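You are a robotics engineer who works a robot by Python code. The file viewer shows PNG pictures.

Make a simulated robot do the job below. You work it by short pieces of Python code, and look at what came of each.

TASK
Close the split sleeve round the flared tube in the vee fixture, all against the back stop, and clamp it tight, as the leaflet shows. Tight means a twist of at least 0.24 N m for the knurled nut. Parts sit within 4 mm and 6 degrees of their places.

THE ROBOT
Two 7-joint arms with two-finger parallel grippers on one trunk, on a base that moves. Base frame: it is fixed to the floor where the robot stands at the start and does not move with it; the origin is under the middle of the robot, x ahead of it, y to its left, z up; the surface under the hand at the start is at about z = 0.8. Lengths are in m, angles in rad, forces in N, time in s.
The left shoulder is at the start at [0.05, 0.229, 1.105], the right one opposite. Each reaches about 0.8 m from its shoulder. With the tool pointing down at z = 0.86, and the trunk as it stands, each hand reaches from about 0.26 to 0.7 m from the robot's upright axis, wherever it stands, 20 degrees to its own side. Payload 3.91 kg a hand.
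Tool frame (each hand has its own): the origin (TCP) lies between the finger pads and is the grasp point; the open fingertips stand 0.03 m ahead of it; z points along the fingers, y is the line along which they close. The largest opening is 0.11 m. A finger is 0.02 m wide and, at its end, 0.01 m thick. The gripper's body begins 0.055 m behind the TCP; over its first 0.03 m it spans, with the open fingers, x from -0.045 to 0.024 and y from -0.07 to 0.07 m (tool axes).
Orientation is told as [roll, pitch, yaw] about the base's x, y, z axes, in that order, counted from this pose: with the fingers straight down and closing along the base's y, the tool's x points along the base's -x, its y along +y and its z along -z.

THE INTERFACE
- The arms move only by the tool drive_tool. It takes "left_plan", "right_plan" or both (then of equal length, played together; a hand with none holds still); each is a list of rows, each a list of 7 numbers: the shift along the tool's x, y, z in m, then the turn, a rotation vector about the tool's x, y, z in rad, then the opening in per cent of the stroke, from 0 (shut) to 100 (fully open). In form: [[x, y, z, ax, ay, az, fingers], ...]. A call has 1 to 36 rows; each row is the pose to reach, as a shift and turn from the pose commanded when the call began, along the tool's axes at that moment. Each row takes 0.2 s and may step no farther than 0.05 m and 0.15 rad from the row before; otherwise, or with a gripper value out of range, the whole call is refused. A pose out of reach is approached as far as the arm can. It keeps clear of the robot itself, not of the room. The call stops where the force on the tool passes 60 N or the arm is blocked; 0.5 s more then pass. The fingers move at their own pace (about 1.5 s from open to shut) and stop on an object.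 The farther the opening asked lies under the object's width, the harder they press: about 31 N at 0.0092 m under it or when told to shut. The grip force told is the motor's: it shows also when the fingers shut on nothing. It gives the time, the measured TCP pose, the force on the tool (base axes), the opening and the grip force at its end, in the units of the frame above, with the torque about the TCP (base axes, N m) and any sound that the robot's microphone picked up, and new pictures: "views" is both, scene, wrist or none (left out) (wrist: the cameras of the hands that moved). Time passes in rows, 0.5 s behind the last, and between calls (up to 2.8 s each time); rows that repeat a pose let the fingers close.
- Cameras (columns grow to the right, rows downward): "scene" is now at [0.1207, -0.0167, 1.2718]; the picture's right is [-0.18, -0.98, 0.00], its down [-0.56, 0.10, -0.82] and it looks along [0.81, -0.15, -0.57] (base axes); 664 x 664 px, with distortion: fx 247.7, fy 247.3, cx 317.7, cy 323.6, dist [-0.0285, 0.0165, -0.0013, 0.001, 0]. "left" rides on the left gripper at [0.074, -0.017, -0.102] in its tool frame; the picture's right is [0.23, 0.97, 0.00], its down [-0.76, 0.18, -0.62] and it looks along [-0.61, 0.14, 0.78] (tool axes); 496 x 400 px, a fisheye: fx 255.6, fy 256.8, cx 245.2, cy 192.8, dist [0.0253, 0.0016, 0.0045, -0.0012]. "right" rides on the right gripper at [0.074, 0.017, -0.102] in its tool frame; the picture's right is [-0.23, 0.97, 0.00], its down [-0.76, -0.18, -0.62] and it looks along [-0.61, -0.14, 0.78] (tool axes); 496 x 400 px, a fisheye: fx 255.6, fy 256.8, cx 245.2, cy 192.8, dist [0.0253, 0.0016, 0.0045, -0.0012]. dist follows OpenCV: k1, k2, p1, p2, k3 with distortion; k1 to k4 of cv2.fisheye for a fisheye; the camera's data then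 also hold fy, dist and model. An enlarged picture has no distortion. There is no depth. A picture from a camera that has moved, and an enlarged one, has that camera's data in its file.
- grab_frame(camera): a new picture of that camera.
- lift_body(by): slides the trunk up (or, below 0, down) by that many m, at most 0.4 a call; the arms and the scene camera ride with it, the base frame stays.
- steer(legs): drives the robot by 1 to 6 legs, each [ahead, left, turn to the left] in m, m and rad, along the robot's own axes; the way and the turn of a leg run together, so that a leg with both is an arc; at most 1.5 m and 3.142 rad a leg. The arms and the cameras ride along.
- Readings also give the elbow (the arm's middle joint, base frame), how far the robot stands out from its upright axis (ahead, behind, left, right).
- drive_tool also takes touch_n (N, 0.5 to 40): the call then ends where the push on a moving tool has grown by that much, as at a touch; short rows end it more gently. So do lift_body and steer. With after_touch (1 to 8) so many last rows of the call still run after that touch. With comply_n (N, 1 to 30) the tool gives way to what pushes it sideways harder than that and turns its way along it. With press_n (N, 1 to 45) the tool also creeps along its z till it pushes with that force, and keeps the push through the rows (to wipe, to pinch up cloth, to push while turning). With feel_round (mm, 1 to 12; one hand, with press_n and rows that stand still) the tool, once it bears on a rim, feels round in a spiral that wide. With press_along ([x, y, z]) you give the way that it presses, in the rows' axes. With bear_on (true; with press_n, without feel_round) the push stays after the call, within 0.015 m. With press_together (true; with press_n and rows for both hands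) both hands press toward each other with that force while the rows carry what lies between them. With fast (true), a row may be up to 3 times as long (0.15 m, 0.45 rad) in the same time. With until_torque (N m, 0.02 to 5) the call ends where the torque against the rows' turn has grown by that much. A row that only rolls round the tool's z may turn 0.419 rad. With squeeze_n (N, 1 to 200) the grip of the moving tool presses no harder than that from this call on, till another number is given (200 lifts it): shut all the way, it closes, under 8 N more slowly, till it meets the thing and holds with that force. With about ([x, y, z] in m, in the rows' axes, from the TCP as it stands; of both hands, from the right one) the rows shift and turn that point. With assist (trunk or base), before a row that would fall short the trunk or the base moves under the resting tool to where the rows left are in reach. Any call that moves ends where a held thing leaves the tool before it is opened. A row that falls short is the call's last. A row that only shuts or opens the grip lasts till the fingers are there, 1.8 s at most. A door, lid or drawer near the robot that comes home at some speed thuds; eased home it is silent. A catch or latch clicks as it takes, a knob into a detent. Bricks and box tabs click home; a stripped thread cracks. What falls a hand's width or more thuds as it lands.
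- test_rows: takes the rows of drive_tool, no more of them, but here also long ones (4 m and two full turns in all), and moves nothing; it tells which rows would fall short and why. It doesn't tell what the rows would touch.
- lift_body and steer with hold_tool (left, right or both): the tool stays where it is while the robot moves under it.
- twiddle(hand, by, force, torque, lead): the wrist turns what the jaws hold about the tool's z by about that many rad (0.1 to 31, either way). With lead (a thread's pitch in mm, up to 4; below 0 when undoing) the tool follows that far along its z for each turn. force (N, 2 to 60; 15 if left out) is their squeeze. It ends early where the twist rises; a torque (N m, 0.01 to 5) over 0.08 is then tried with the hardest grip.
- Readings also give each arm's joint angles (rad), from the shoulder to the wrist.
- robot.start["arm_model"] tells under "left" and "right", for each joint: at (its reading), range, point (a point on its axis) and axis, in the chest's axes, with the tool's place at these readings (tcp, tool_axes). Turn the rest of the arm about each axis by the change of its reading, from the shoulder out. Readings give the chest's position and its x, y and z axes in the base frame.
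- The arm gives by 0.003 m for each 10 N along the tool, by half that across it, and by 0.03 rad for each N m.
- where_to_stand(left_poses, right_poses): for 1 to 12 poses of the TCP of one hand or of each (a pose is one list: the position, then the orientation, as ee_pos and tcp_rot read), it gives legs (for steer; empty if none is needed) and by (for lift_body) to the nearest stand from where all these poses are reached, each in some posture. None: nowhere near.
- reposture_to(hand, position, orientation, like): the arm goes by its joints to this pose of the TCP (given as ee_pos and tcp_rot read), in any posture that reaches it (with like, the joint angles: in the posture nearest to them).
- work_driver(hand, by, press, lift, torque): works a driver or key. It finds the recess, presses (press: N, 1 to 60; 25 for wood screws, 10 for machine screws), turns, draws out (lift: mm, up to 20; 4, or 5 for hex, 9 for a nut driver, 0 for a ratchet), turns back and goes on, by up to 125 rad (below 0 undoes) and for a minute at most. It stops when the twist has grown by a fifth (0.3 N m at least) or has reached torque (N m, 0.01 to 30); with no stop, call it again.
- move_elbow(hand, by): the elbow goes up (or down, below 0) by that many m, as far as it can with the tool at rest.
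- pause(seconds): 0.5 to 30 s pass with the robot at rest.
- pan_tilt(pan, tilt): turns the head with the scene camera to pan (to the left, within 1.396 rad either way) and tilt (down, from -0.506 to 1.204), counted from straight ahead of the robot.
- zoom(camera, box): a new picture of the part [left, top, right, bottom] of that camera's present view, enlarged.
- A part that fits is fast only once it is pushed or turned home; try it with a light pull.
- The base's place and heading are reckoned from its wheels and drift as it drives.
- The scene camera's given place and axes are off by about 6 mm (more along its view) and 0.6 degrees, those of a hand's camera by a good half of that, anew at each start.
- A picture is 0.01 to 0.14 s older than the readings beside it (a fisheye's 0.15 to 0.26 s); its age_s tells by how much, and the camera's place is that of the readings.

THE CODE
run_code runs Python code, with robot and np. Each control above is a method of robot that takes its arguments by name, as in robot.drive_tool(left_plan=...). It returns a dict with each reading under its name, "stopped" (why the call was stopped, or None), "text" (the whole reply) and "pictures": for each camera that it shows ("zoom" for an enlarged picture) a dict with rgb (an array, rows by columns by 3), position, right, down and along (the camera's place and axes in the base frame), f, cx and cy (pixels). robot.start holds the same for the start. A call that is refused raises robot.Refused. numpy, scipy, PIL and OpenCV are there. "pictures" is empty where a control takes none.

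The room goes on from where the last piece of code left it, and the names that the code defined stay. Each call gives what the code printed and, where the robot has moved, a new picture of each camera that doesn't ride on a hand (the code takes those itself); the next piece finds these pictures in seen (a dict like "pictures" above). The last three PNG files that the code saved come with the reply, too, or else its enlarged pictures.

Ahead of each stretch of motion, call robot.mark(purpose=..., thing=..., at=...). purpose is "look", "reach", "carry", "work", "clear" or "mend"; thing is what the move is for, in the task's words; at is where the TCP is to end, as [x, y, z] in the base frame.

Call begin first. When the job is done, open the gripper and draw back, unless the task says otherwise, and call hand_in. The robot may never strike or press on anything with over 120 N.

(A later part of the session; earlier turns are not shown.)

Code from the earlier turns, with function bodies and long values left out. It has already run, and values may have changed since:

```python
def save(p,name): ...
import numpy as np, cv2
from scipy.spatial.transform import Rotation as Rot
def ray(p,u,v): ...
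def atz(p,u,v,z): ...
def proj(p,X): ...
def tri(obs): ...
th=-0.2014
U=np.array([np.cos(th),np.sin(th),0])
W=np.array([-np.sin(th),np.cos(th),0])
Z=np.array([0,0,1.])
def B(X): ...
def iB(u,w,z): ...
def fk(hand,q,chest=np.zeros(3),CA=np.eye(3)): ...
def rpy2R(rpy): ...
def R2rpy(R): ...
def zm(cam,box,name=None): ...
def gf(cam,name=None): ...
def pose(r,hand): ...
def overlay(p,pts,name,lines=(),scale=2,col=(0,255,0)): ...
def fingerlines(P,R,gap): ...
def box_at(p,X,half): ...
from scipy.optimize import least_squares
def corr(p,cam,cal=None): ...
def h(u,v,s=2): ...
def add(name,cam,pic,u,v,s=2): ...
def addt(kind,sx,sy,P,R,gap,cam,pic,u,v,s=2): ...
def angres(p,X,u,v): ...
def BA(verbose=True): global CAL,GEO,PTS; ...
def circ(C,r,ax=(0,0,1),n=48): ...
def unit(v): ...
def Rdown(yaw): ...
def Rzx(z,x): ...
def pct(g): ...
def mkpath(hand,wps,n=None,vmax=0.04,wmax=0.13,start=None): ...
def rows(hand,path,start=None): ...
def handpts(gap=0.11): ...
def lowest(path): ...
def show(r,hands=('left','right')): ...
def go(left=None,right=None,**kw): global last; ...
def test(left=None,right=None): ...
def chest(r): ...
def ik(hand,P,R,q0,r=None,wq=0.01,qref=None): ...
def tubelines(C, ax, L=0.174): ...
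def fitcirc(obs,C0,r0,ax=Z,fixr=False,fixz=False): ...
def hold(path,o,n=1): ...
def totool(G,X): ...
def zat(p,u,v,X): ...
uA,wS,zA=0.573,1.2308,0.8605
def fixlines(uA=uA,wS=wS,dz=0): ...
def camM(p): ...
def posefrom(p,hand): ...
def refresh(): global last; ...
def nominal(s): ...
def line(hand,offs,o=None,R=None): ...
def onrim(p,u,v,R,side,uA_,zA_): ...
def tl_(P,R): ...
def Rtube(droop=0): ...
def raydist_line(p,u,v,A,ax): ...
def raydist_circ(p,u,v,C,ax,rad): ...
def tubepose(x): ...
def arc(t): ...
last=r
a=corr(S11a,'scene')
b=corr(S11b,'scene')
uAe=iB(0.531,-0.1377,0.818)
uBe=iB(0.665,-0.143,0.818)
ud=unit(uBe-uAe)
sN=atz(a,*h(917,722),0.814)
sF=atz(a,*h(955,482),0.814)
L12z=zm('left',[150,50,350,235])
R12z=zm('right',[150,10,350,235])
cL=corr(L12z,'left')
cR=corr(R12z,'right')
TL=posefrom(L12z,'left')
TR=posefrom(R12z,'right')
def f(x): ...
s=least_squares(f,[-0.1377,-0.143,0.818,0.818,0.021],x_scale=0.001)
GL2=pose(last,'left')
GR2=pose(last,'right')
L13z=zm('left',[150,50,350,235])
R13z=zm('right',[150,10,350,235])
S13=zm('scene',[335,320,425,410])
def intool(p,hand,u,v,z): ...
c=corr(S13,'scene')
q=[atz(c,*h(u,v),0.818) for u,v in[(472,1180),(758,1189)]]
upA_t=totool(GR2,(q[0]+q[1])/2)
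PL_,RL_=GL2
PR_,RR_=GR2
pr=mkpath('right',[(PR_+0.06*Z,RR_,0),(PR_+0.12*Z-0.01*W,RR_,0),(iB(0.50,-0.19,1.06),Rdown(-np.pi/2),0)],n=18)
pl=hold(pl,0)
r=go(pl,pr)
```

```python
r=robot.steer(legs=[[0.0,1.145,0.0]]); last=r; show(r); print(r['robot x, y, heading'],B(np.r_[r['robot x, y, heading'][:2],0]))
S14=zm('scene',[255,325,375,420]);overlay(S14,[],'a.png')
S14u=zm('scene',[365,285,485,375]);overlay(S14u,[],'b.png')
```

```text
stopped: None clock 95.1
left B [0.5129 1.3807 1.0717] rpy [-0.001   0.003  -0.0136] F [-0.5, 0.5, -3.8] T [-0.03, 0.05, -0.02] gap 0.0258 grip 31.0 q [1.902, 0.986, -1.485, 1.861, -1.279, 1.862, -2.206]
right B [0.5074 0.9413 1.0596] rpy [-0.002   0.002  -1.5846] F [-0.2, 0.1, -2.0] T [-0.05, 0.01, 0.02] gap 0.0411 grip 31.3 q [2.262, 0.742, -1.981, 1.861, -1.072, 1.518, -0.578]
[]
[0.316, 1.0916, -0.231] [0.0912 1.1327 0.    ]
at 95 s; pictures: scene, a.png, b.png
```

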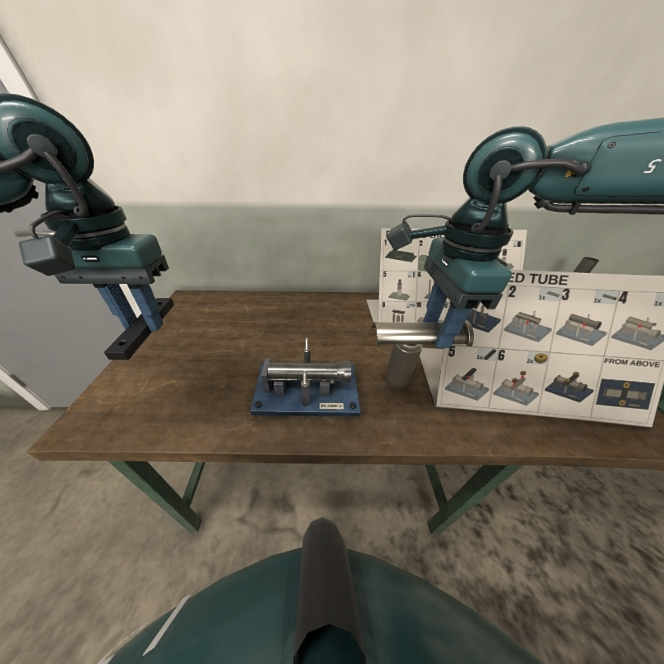

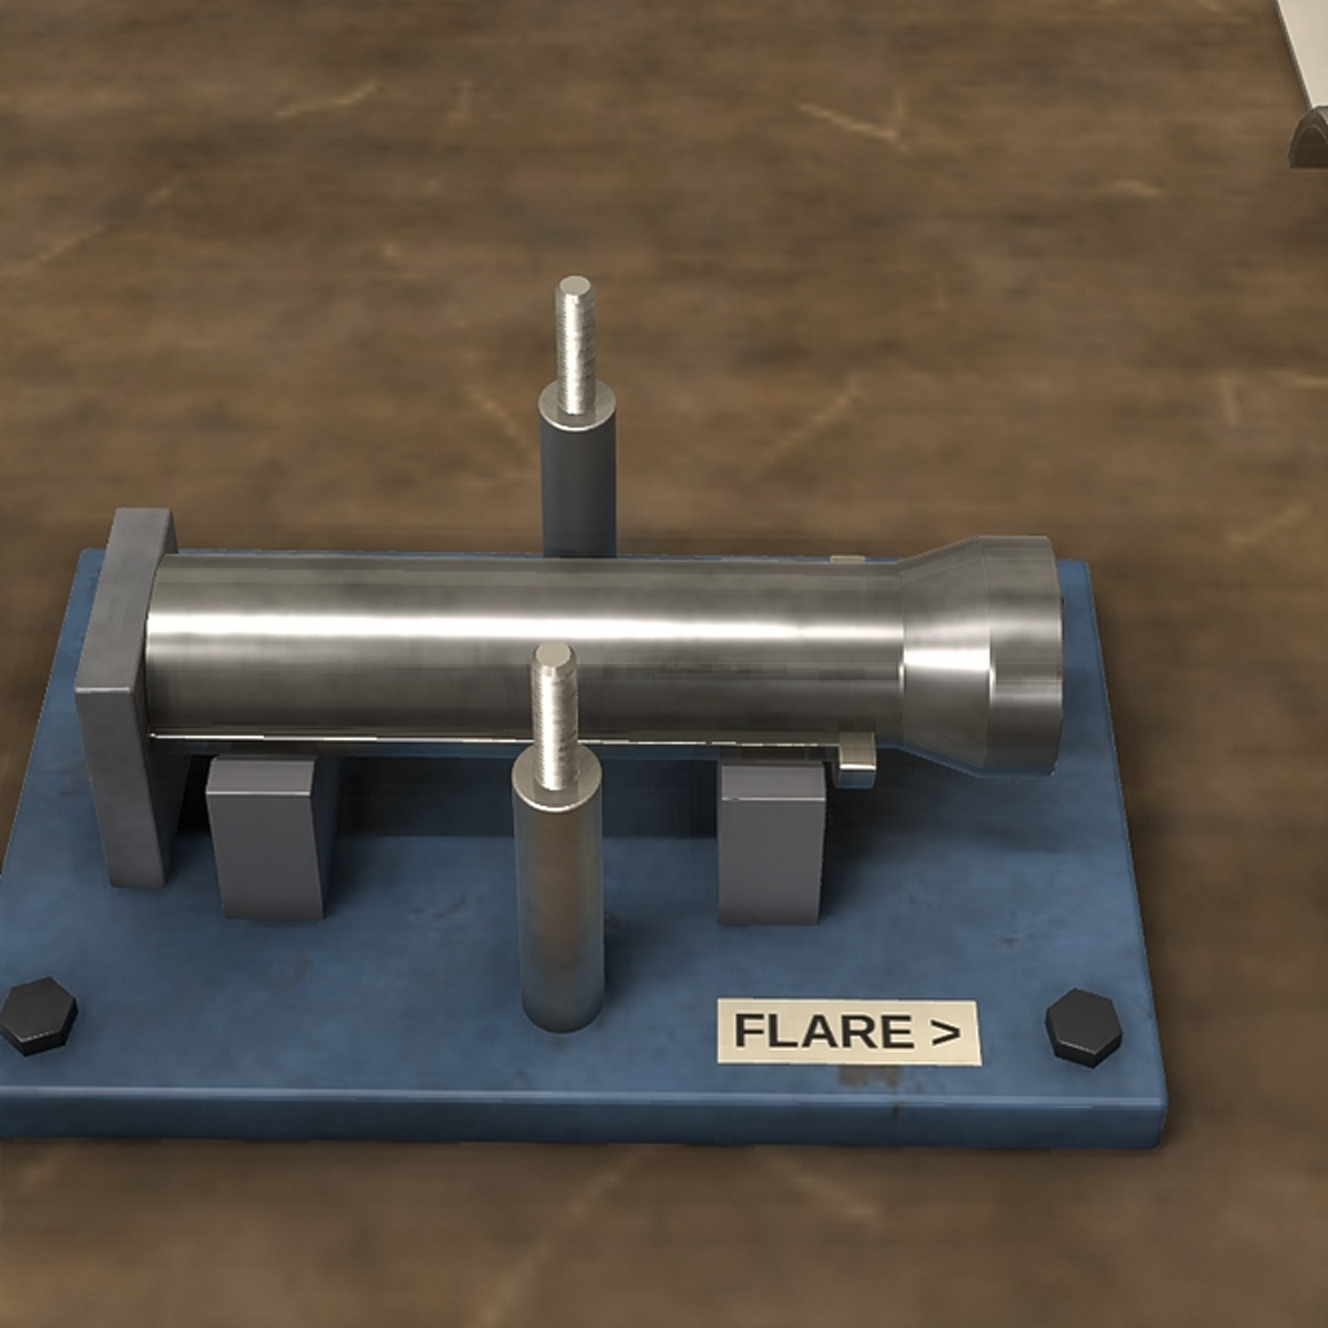

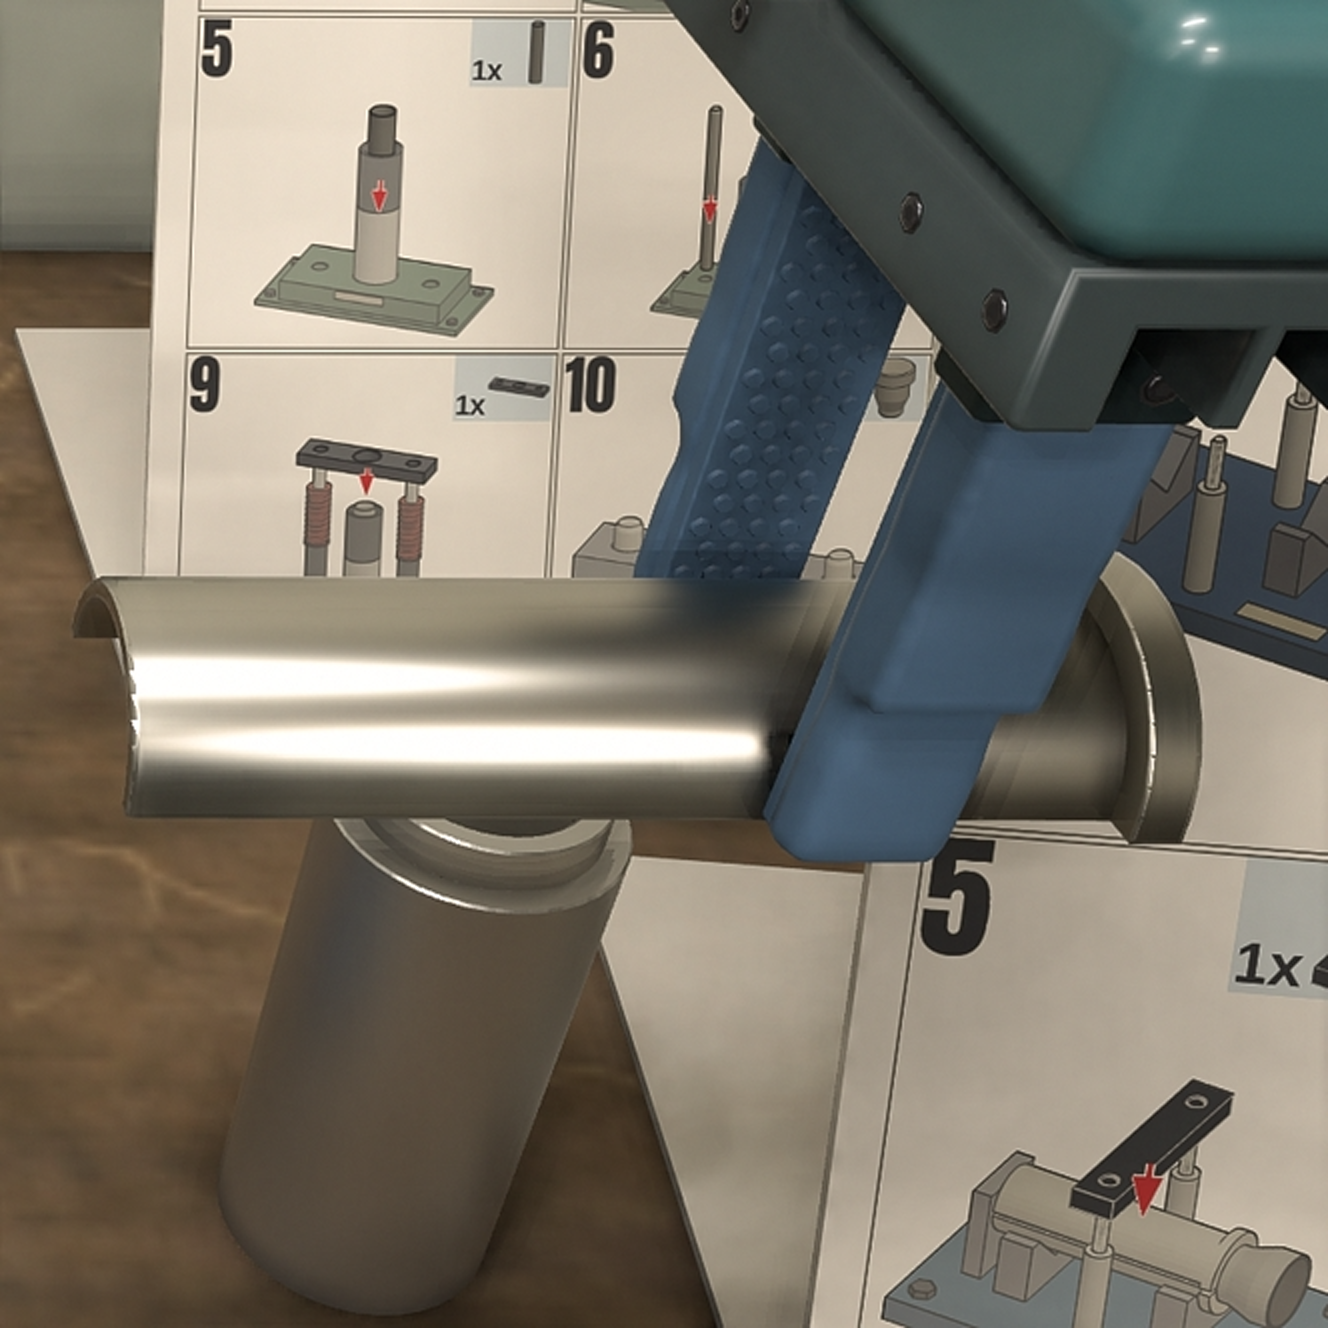

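```python
FM=dict(studN=(-0.0485,-0.081,0.9141),studF=(0.0485,-0.081,0.9141),stopN=(-0.0236,0,0.8745),stopF=(0.024,0,0.8745),v1b=(-0.0312,-0.0328,0.8158),v2b=(-0.0312,-0.1313,0.8158),backR=(0.0688,-0.1959,0.8158),stopB=(-0.0236,0,0.8158))
def locate(p,obs,setit=True):
    global th,U,W,uA,wS
    Xs=np.array([atz(p,*h(*obs[k]),FM[k][2])[:2] for k in obs]);M=np.array([FM[k][:2] for k in obs])
    H=(M-M.mean(0)).T@(Xs-Xs.mean(0));a=np.arctan2(H[0,1]-H[1,0],H[0,0]+H[1,1]);Rm=np.array([[np.cos(a),-np.sin(a)],[np.sin(a),np.cos(a)]])
    t=Xs.mean(0)-Rm@M.mean(0);print('yaw',a,'res',((M@Rm.T+t-Xs)*1000).round(1).tolist())
    if setit:
        th=a;U=np.array([np.cos(a),np.sin(a),0]);W=np.array([-np.sin(a),np.cos(a),0]);uA,wS=B(np.r_[t,0])[:2];print(uA,wS)
    return a,t
locate(corr(S14,'scene'),dict(studN=(553,653),studF=(574,285),stopN=(133,689),stopF=(169,509),v1b=(324,919),v2b=(818,925),backR=(1087,562),stopB=(163,887)))
refresh()
P,R=pose(last,'right');c=corr(S14u,'scene')
def onplaneY(p,u,v,T,y):
    o,d=ray(p,*h(u,v));o=totool(T,o);d=T[1].T@d;return o+d*(y-o[1])/d[1]
for n,(u,v,y) in dict(nearPlain=(126,816,-0.0208),farPlain=(73,638,0.0208),nearRim2=(760,818,-0.0208),nearRim3=(1110,821,-0.0208),collar=(1183,843,-0.026),tipL=(795,860,-0.031),tipR=(930,862,-0.031)).items(): print(n,onplaneY(c,u,v,(P,R),y))
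```

```text
yaw -0.228640792462106 res [[-0.1, 0.1], [-0.1, -0.1], [-0.2, 0.4], [0.1, -0.4], [-0.1, 0.3], [-0.1, -0.0], [0.3, -0.1], [0.2, -0.1]]
0.5520319367132608 1.2400881100207761
left [0.4749 1.3951 1.0694] [-0.0002  0.0033  0.012 ]
right [0.4796 0.9547 1.0595] [-0.0013  0.0005 -1.5583]
nearPlain [ 0.0952 -0.0208  0.0317]
farPlain [0.0943 0.0208 0.034 ]
nearRim2 [ 0.0095 -0.0208  0.0316]
nearRim3 [-0.0381 -0.0208  0.0318]
collar [-0.0451 -0.026   0.031 ]
tipL [ 0.0094 -0.031   0.0298]
tipR [-0.0086 -0.031   0.03  ]
at 95 s; pictures: none, as the robot has not moved
```

```python
Rs=Rdown(-np.pi/2);Ptar=iB(uA,wS-0.0947-0.003,0.893)
pr=mkpath('right',[(Ptar+0.095*Z-0.008*U-0.02*W,Rs,0),(Ptar+0.024*Z,Rs,0)],n=12)
test(right=pr);print([B(p[0]).round(3).tolist() for p in pr])
robot.mark(purpose='carry',thing='upper sleeve half',at=Ptar.tolist())
r=go(right=pr)
R15=gf('right');R15z=zm('right',[140,0,360,220]);overlay(corr(R15z,'right'),[],'a.png',fixlines(uA,wS))
S15=zm('scene',[255,315,375,420]); overlay(corr(S15,'scene'),[],'b.png',fixlines(uA,wS))
L15=gf('left');L15z=zm('left',box_at(L15,iB(uA,wS-0.07,0.88),60));overlay(corr(L15z,'left'),[],'c.png',fixlines(uA,wS))
```

```text
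every row is in reach
[[0.484, 0.965, 1.059], [0.492, 0.988, 1.058], [0.504, 1.018, 1.052], [0.514, 1.046, 1.044], [0.524, 1.07, 1.033], [0.531, 1.09, 1.02], [0.538, 1.107, 1.006], [0.543, 1.12, 0.991], [0.547, 1.13, 0.973], [0.55, 1.138, 0.947], [0.552, 1.141, 0.926], [0.552, 1.142, 0.917]]
stopped: None clock 98.0
right B [0.5501 1.1419 0.9174] rpy [ 0.003   0.004  -1.5684] F [-0.3, 0.4, -2.1] T [-0.04, -0.03, 0.01] gap 0.0411 grip 30.9 q [1.883, 0.108, -2.023, 1.368, -1.162, 1.244, -0.449]
["right joints allow a turn about the tool's z of: [3.665, -2.618]"]
at 98 s; pictures: scene, a.png, b.png, c.png
```

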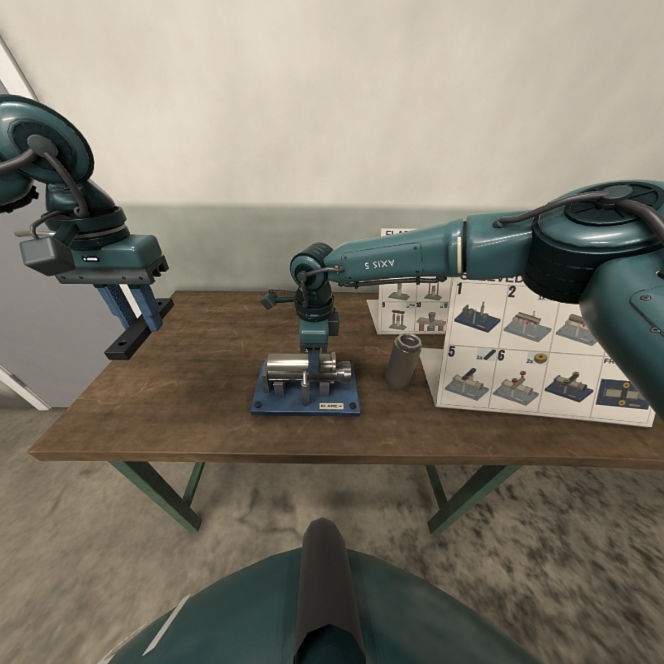

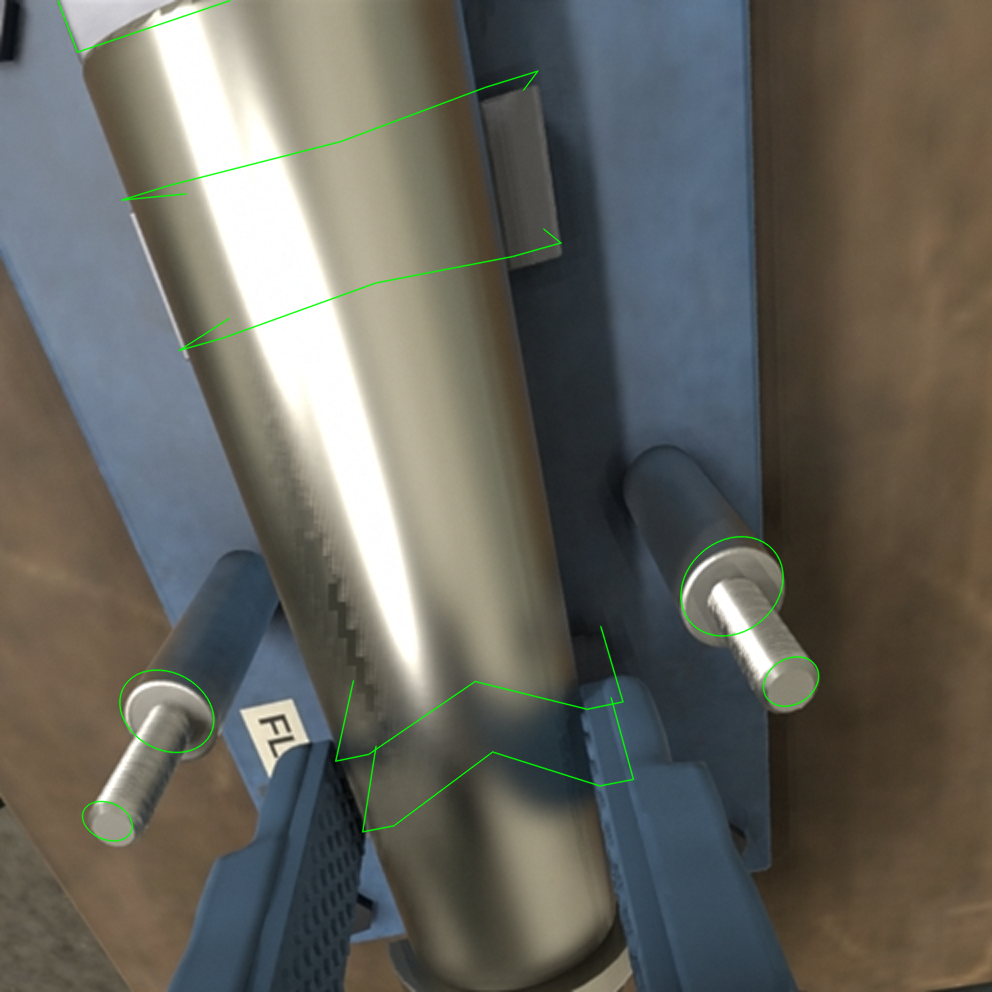

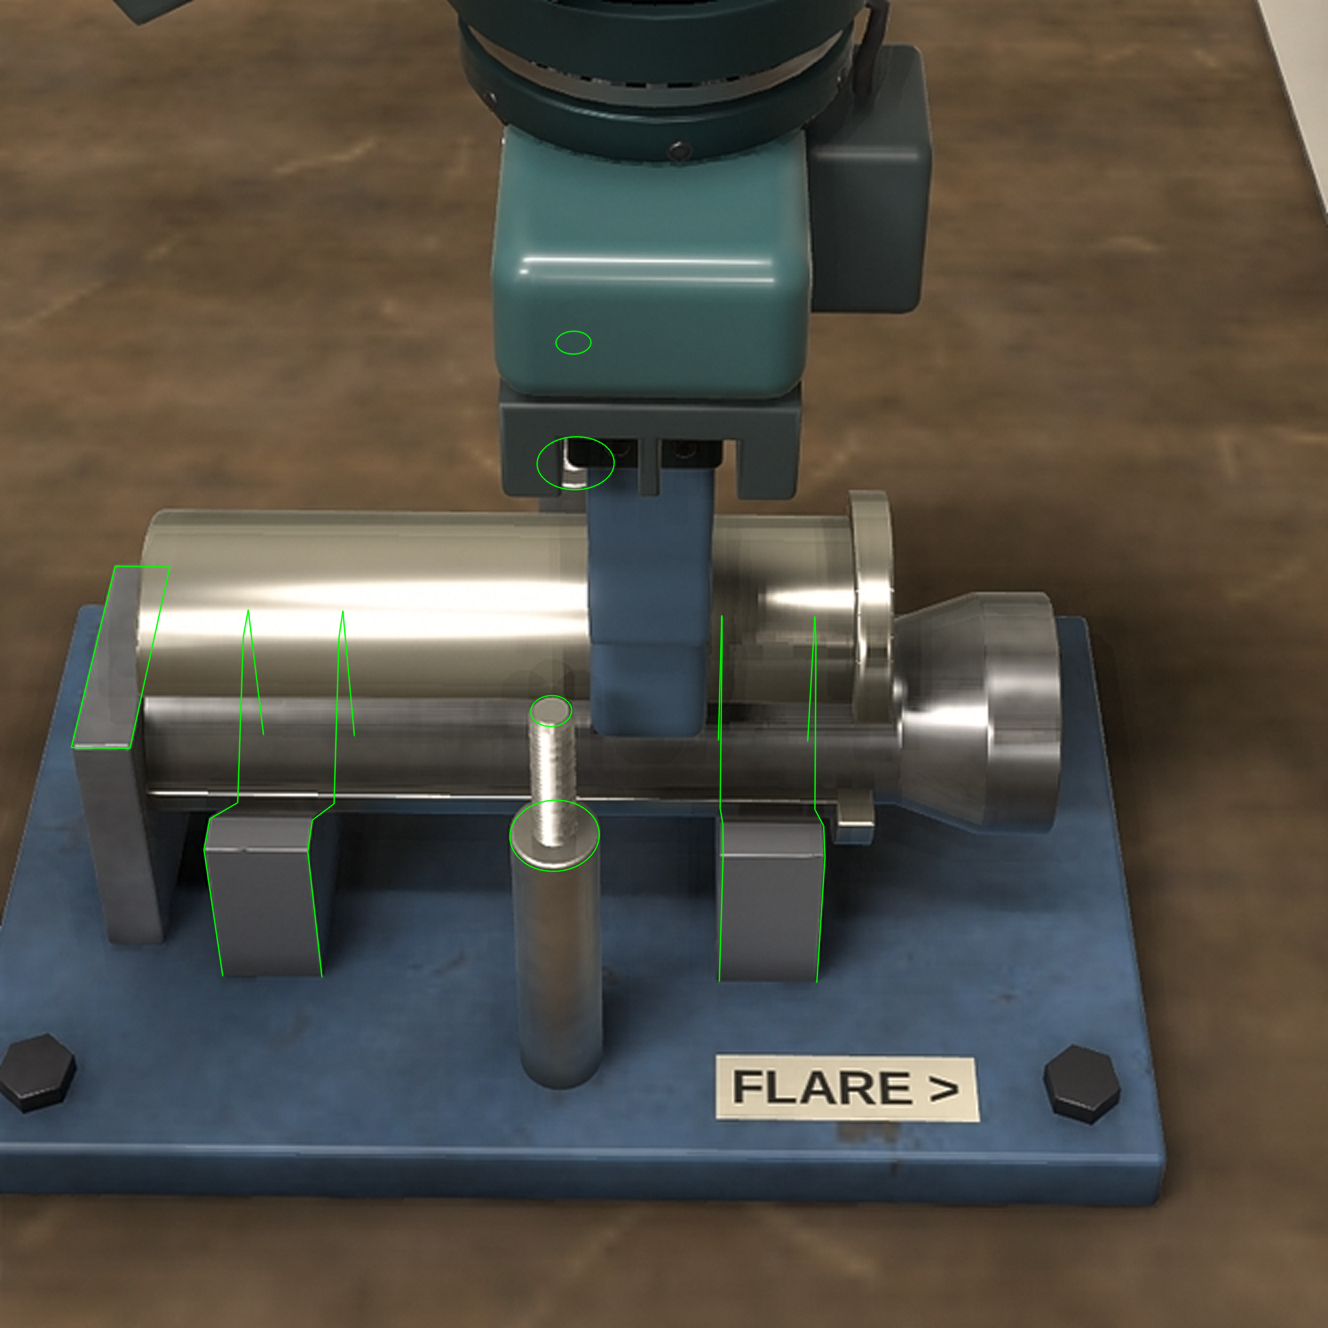

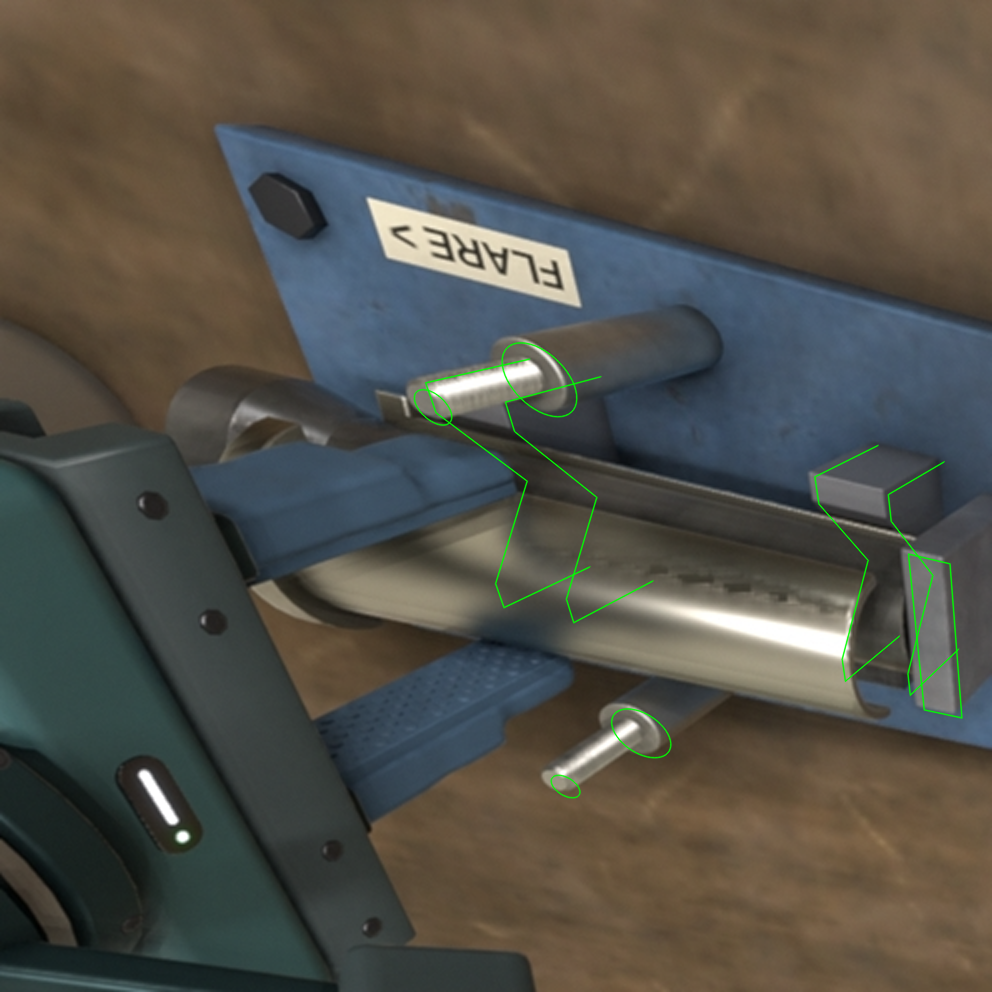

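```python
def F2B(v): return iB(uA+v[0],wS+v[1],v[2])
def align(p,obs,sig=(0.0015,0.003)):
    """correct a picture's pose so that known fixture points fit"""
    M=camM(p);o0=np.array(p['position']);dc=[M.T@ray(p,*h(u,v))[1] for X,u,v in obs]
    def f(x):
        Rm=Rot.from_rotvec(x[3:]).as_matrix()@M
        return np.concatenate([np.cross(Rm@d,F2B(X)-o0-x[:3])/0.0003 for d,(X,u,v) in zip(dc,obs)]+[x[:3]/sig[0],x[3:]/sig[1]])
    s=least_squares(f,np.zeros(6),x_scale=0.001);q=dict(p);q['position']=o0+s.x[:3];q['right'],q['down'],q['along']=(Rot.from_rotvec(s.x[3:]).as_matrix()@M).T
    print('align',B(s.x[:3])*1000,s.x[3:],'rms mm',np.sqrt(np.mean(s.fun[:-6]**2)*3)*0.3);return q
cR=align(corr(R15z,'right'),[(FM['studN'],113,825),(FM['studF'],789,688),((-0.0485,-0.081,0.8812),169,721),((0.0485,-0.081,0.8812),733,596),((0.0312,-0.0131,0.8545),539,86),((0.0312,-0.0328,0.8545),562,257),((-0.0312,-0.0131,0.8545),130,213),((-0.0312,-0.0328,0.8545),187,358)])
cS=align(corr(S15,'scene'),[(FM['studN'],551,711),(FM['stopN'],131,748),(FM['v1b'],322,976),(FM['v2b'],817,982),(FM['backR'],1086,618)])
cL=align(corr(L15z,'left'),[(FM['studN'],421,400),(FM['studF'],556,782),((-0.0312,-0.0328,0.8545),809,473),((-0.0312,-0.0131,0.8545),884,489),(FM['stopN'],902,549)])
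def f(x):
    A=F2B((x[0],-0.003,x[2]));Bb=F2B((x[1],-0.143,x[3]));ax=unit(Bb-A)
    r=[raydist_line(cR,u,v,A,ax)-0.0209 for u,v in[(88,80),(188,358),(330,735),(400,920),(463,20),(511,268),(575,670)]]
    r+=[raydist_line(cS,u,v,A,ax)-0.0209 for u,v in[(180,511),(560,514),(840,518)]]
    return np.array(r)
s=least_squares(f,[0,0,0.885,0.885],x_scale=0.001);print(s.x,s.fun*1000)
X,e=tri([(cS,)+h(137,697),(cL,)+h(878,573)]);print('near plain corner',B(X)-[uA,wS,0],e)
```

```text
align [-0.0998  1.1233  0.678 ] [ 0.0031 -0.0005  0.0009] rms mm 0.36224541160009455
align [-0.2443 -0.0546  0.4806] [0.0001 0.0001 0.0003] rms mm 0.08288825725387858
align [ 1.0353  0.5146 -0.9808] [ 0.0003 -0.0001  0.002 ] rms mm 0.3095718527765034
[0.0007 0.0004 0.8838 0.8842] [ 0.1665  0.541   0.3218  0.0984  0.0501  0.8423  0.5367 -0.3137 -0.026  -0.1587]
near plain corner [-0.0203 -0.002   0.8852] [0.00023848816240959117, 0.00023848816240942087]
at 98 s; pictures: none, as the robot has not moved
```

```python
dz=[0.004,0.009,0.014,0.0175,0.020]+list(0.020+0.0008*np.arange(1,11))
offs=[-d*Z+min(1,d/0.009)*(-0.0005*U) for d in dz]
r=go(right=line('right',offs),touch_n=5)
S16=zm('scene',[258,340,358,420]); overlay(S16,[],'b.png')
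L16z=zm('left',box_at(L15,iB(uA,wS-0.07,0.88),60));overlay(L16z,[],'c.png')
```

```text
stopped: stopped in row 13 (right hand): the force on the tool changed by as much as was asked; the commanded pose now lies on the row's line, as far along as the tool got clock 101.1
right B [0.5499 1.1428 0.895 ] rpy [ 0.001   0.006  -1.5704] F [-2.0, 0.5, 6.7] T [-0.03, 0.34, -0.14] gap 0.0403 grip 31.0 q [1.845, 0.099, -2.04, 1.365, -1.189, 1.21, -0.44]
["right joints allow a turn about the tool's z of: [3.665, -2.618]", "stopped in row 13 (right hand): the force on the tool changed by as much as was asked; the commanded pose now lies on the row's line, as far along as the tool got"]
at 102 s; pictures: scene, b.png, c.png
```

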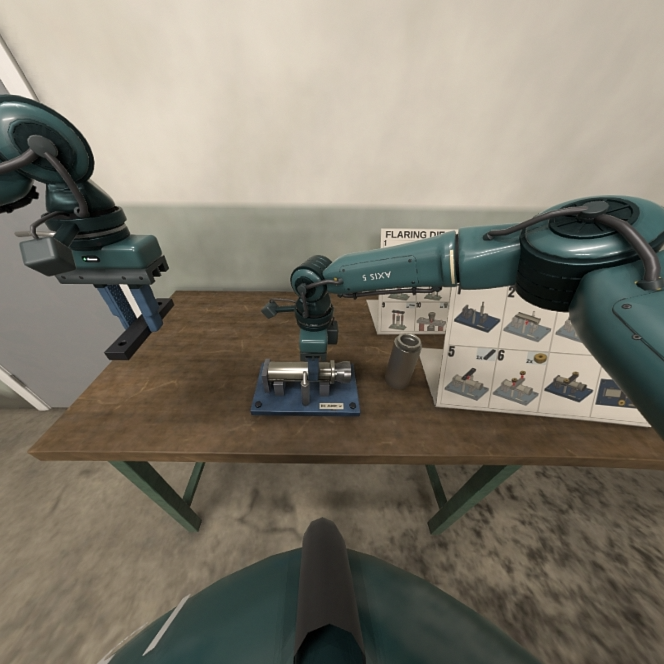

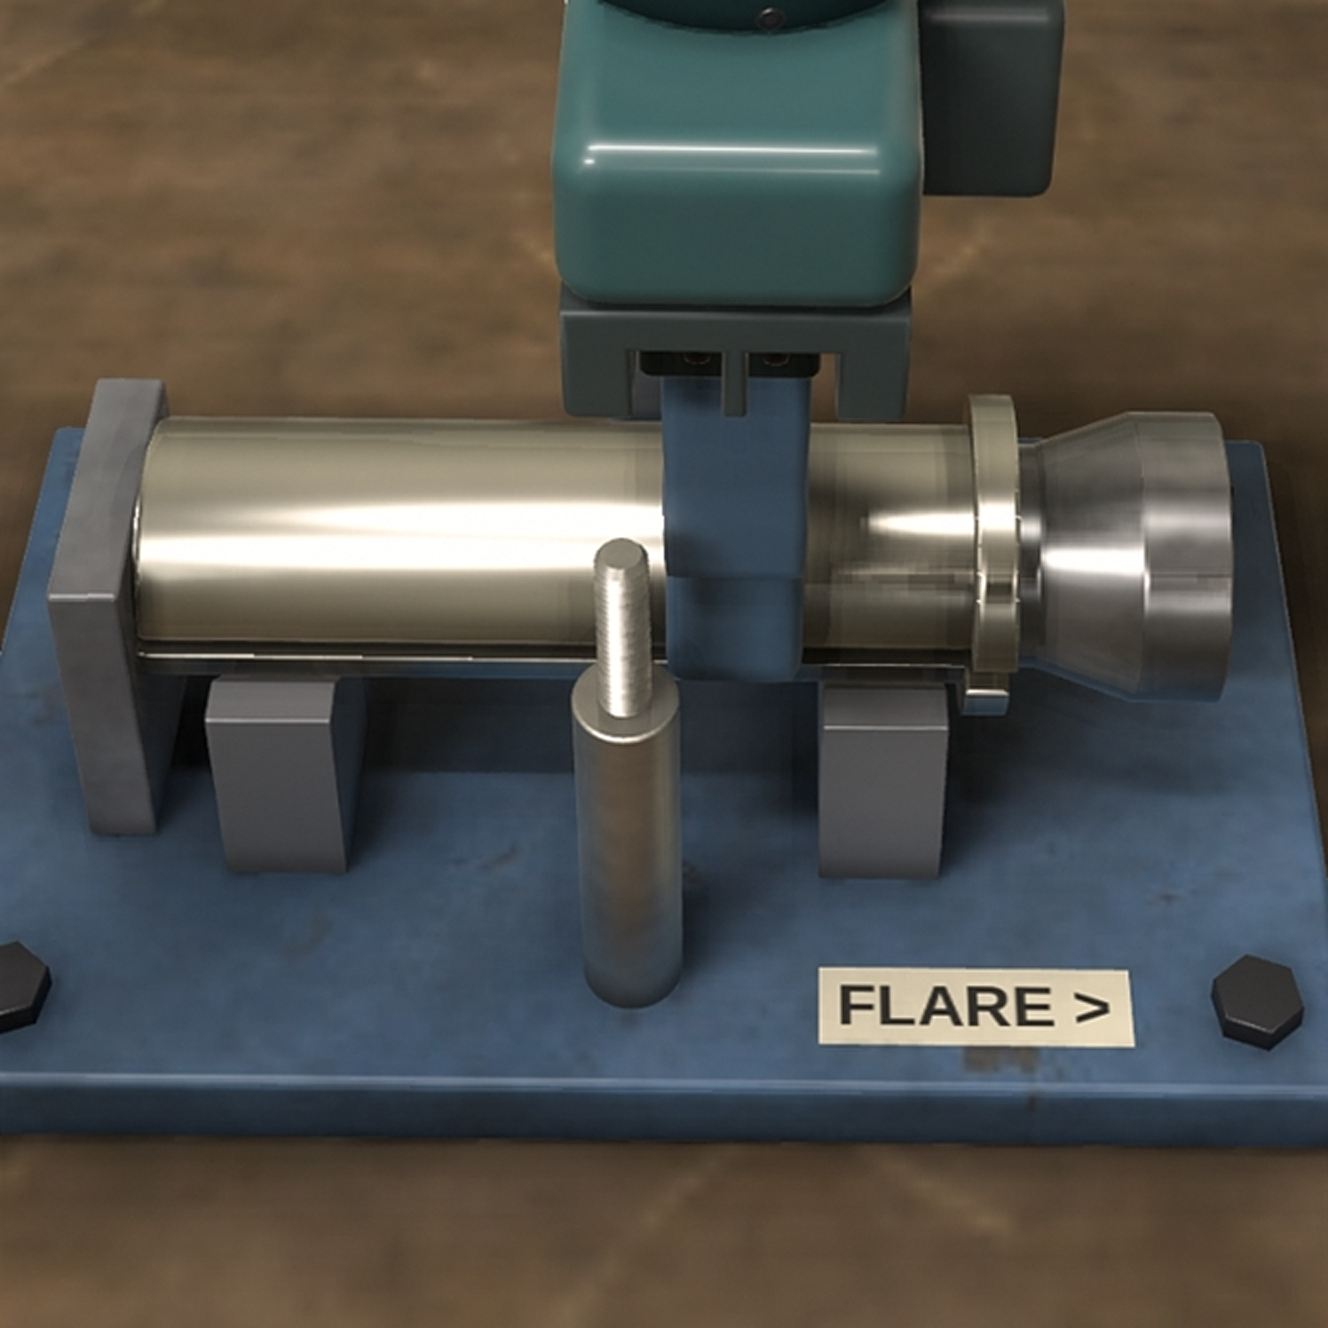

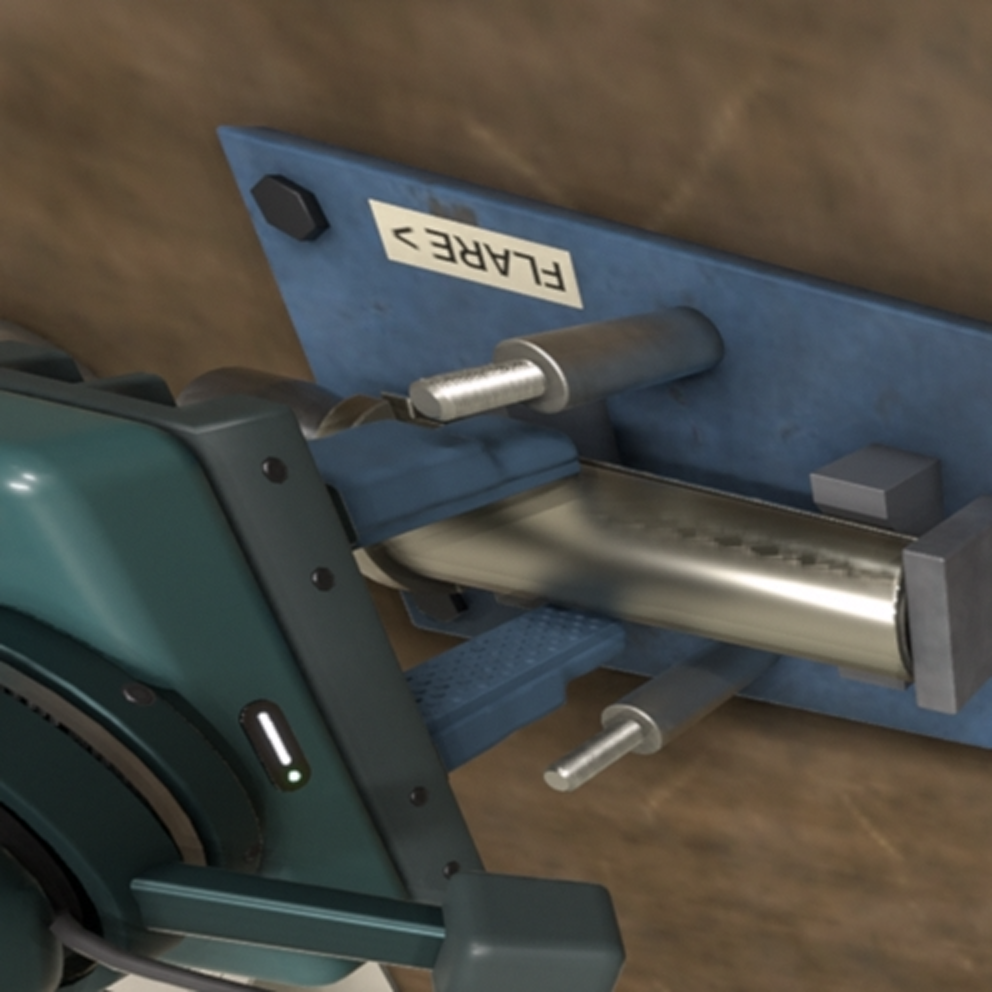

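```python
r=robot.pause(seconds=0.5);last=r;show(r,['right'])
save(zm('scene',[312,358,346,392]),'a.png');save(zm('scene',[258,358,292,392]),'b.png')
R16z=zm('right',[140,0,360,220]);overlay(R16z,[],'c.png')
```

```text
stopped: None clock 105.7
right B [0.5514 1.1453 0.9121] rpy [ 0.011   0.005  -1.5684] F [-1.5, 0.6, 32.4] T [-0.41, 0.13, 0.0] gap 0.0002 grip 16.1 q [1.869, 0.099, -2.025, 1.36, -1.176, 1.232, -0.442]
['left_mean force: [0.04, 0.03, -3.58]', 'right_mean force: [-2.18, 1.1, 34.35]']
at 106 s; pictures: scene, a.png, b.png, c.png
```

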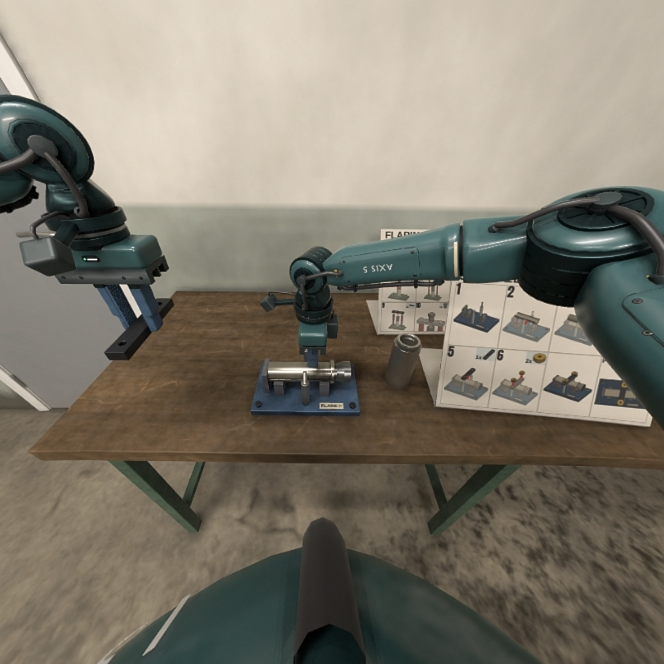

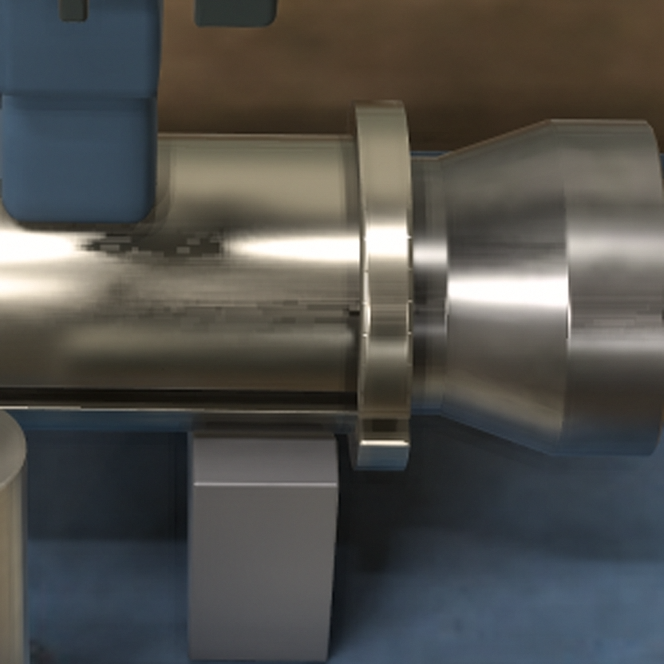

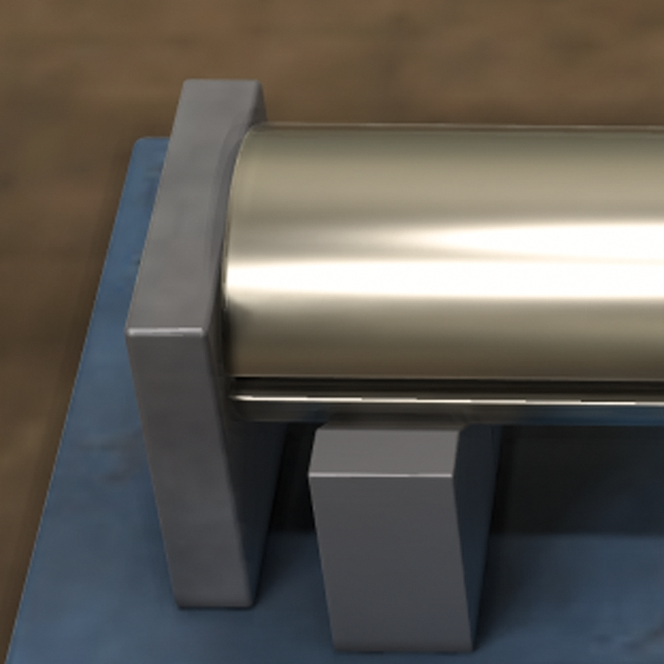

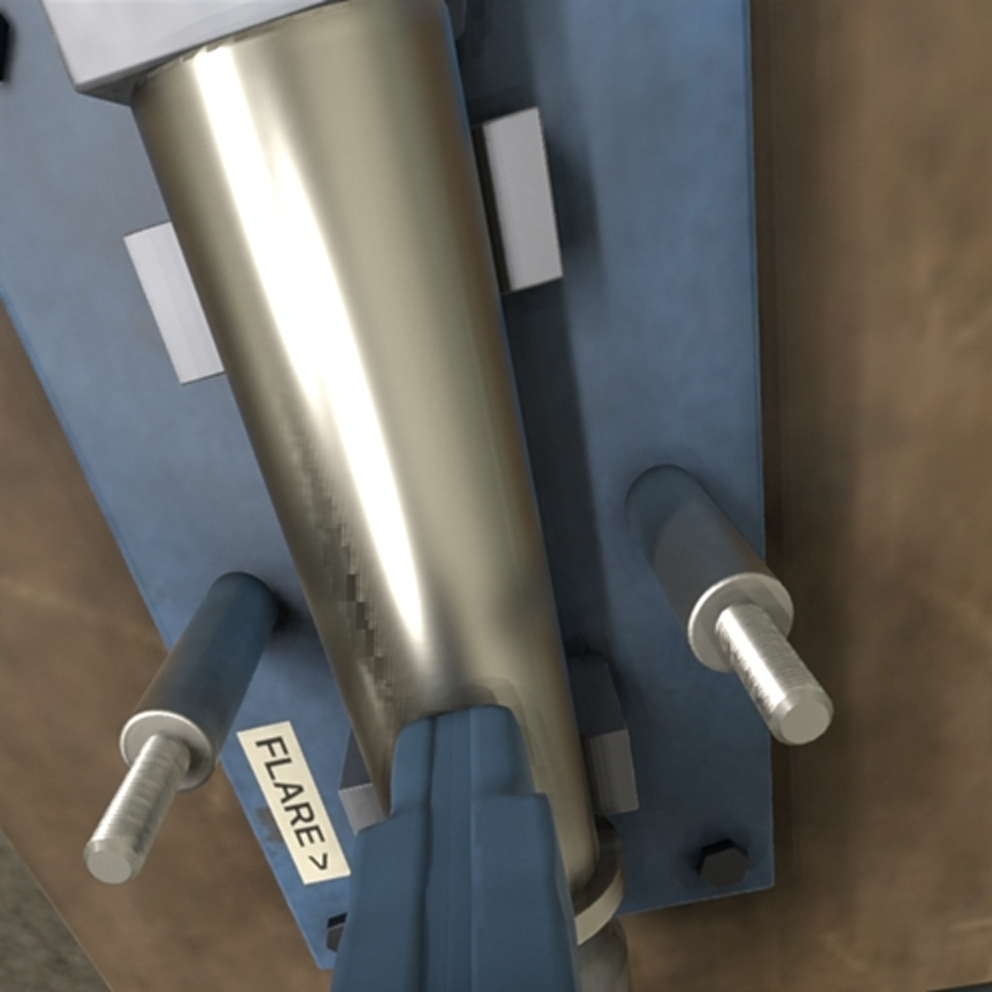

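```python
S17=zm('scene',[258,340,358,420]); overlay(S17,[],'a.png')
R17z=zm('right',[270,160,340,230]);overlay(R17z,[],'b.png')
L17z=zm('left',box_at(L15,iB(uA,wS-0.02,0.865),25));overlay(L17z,[],'c.png')
```

```text
at 106 s; pictures: a.png, b.png, c.png
```

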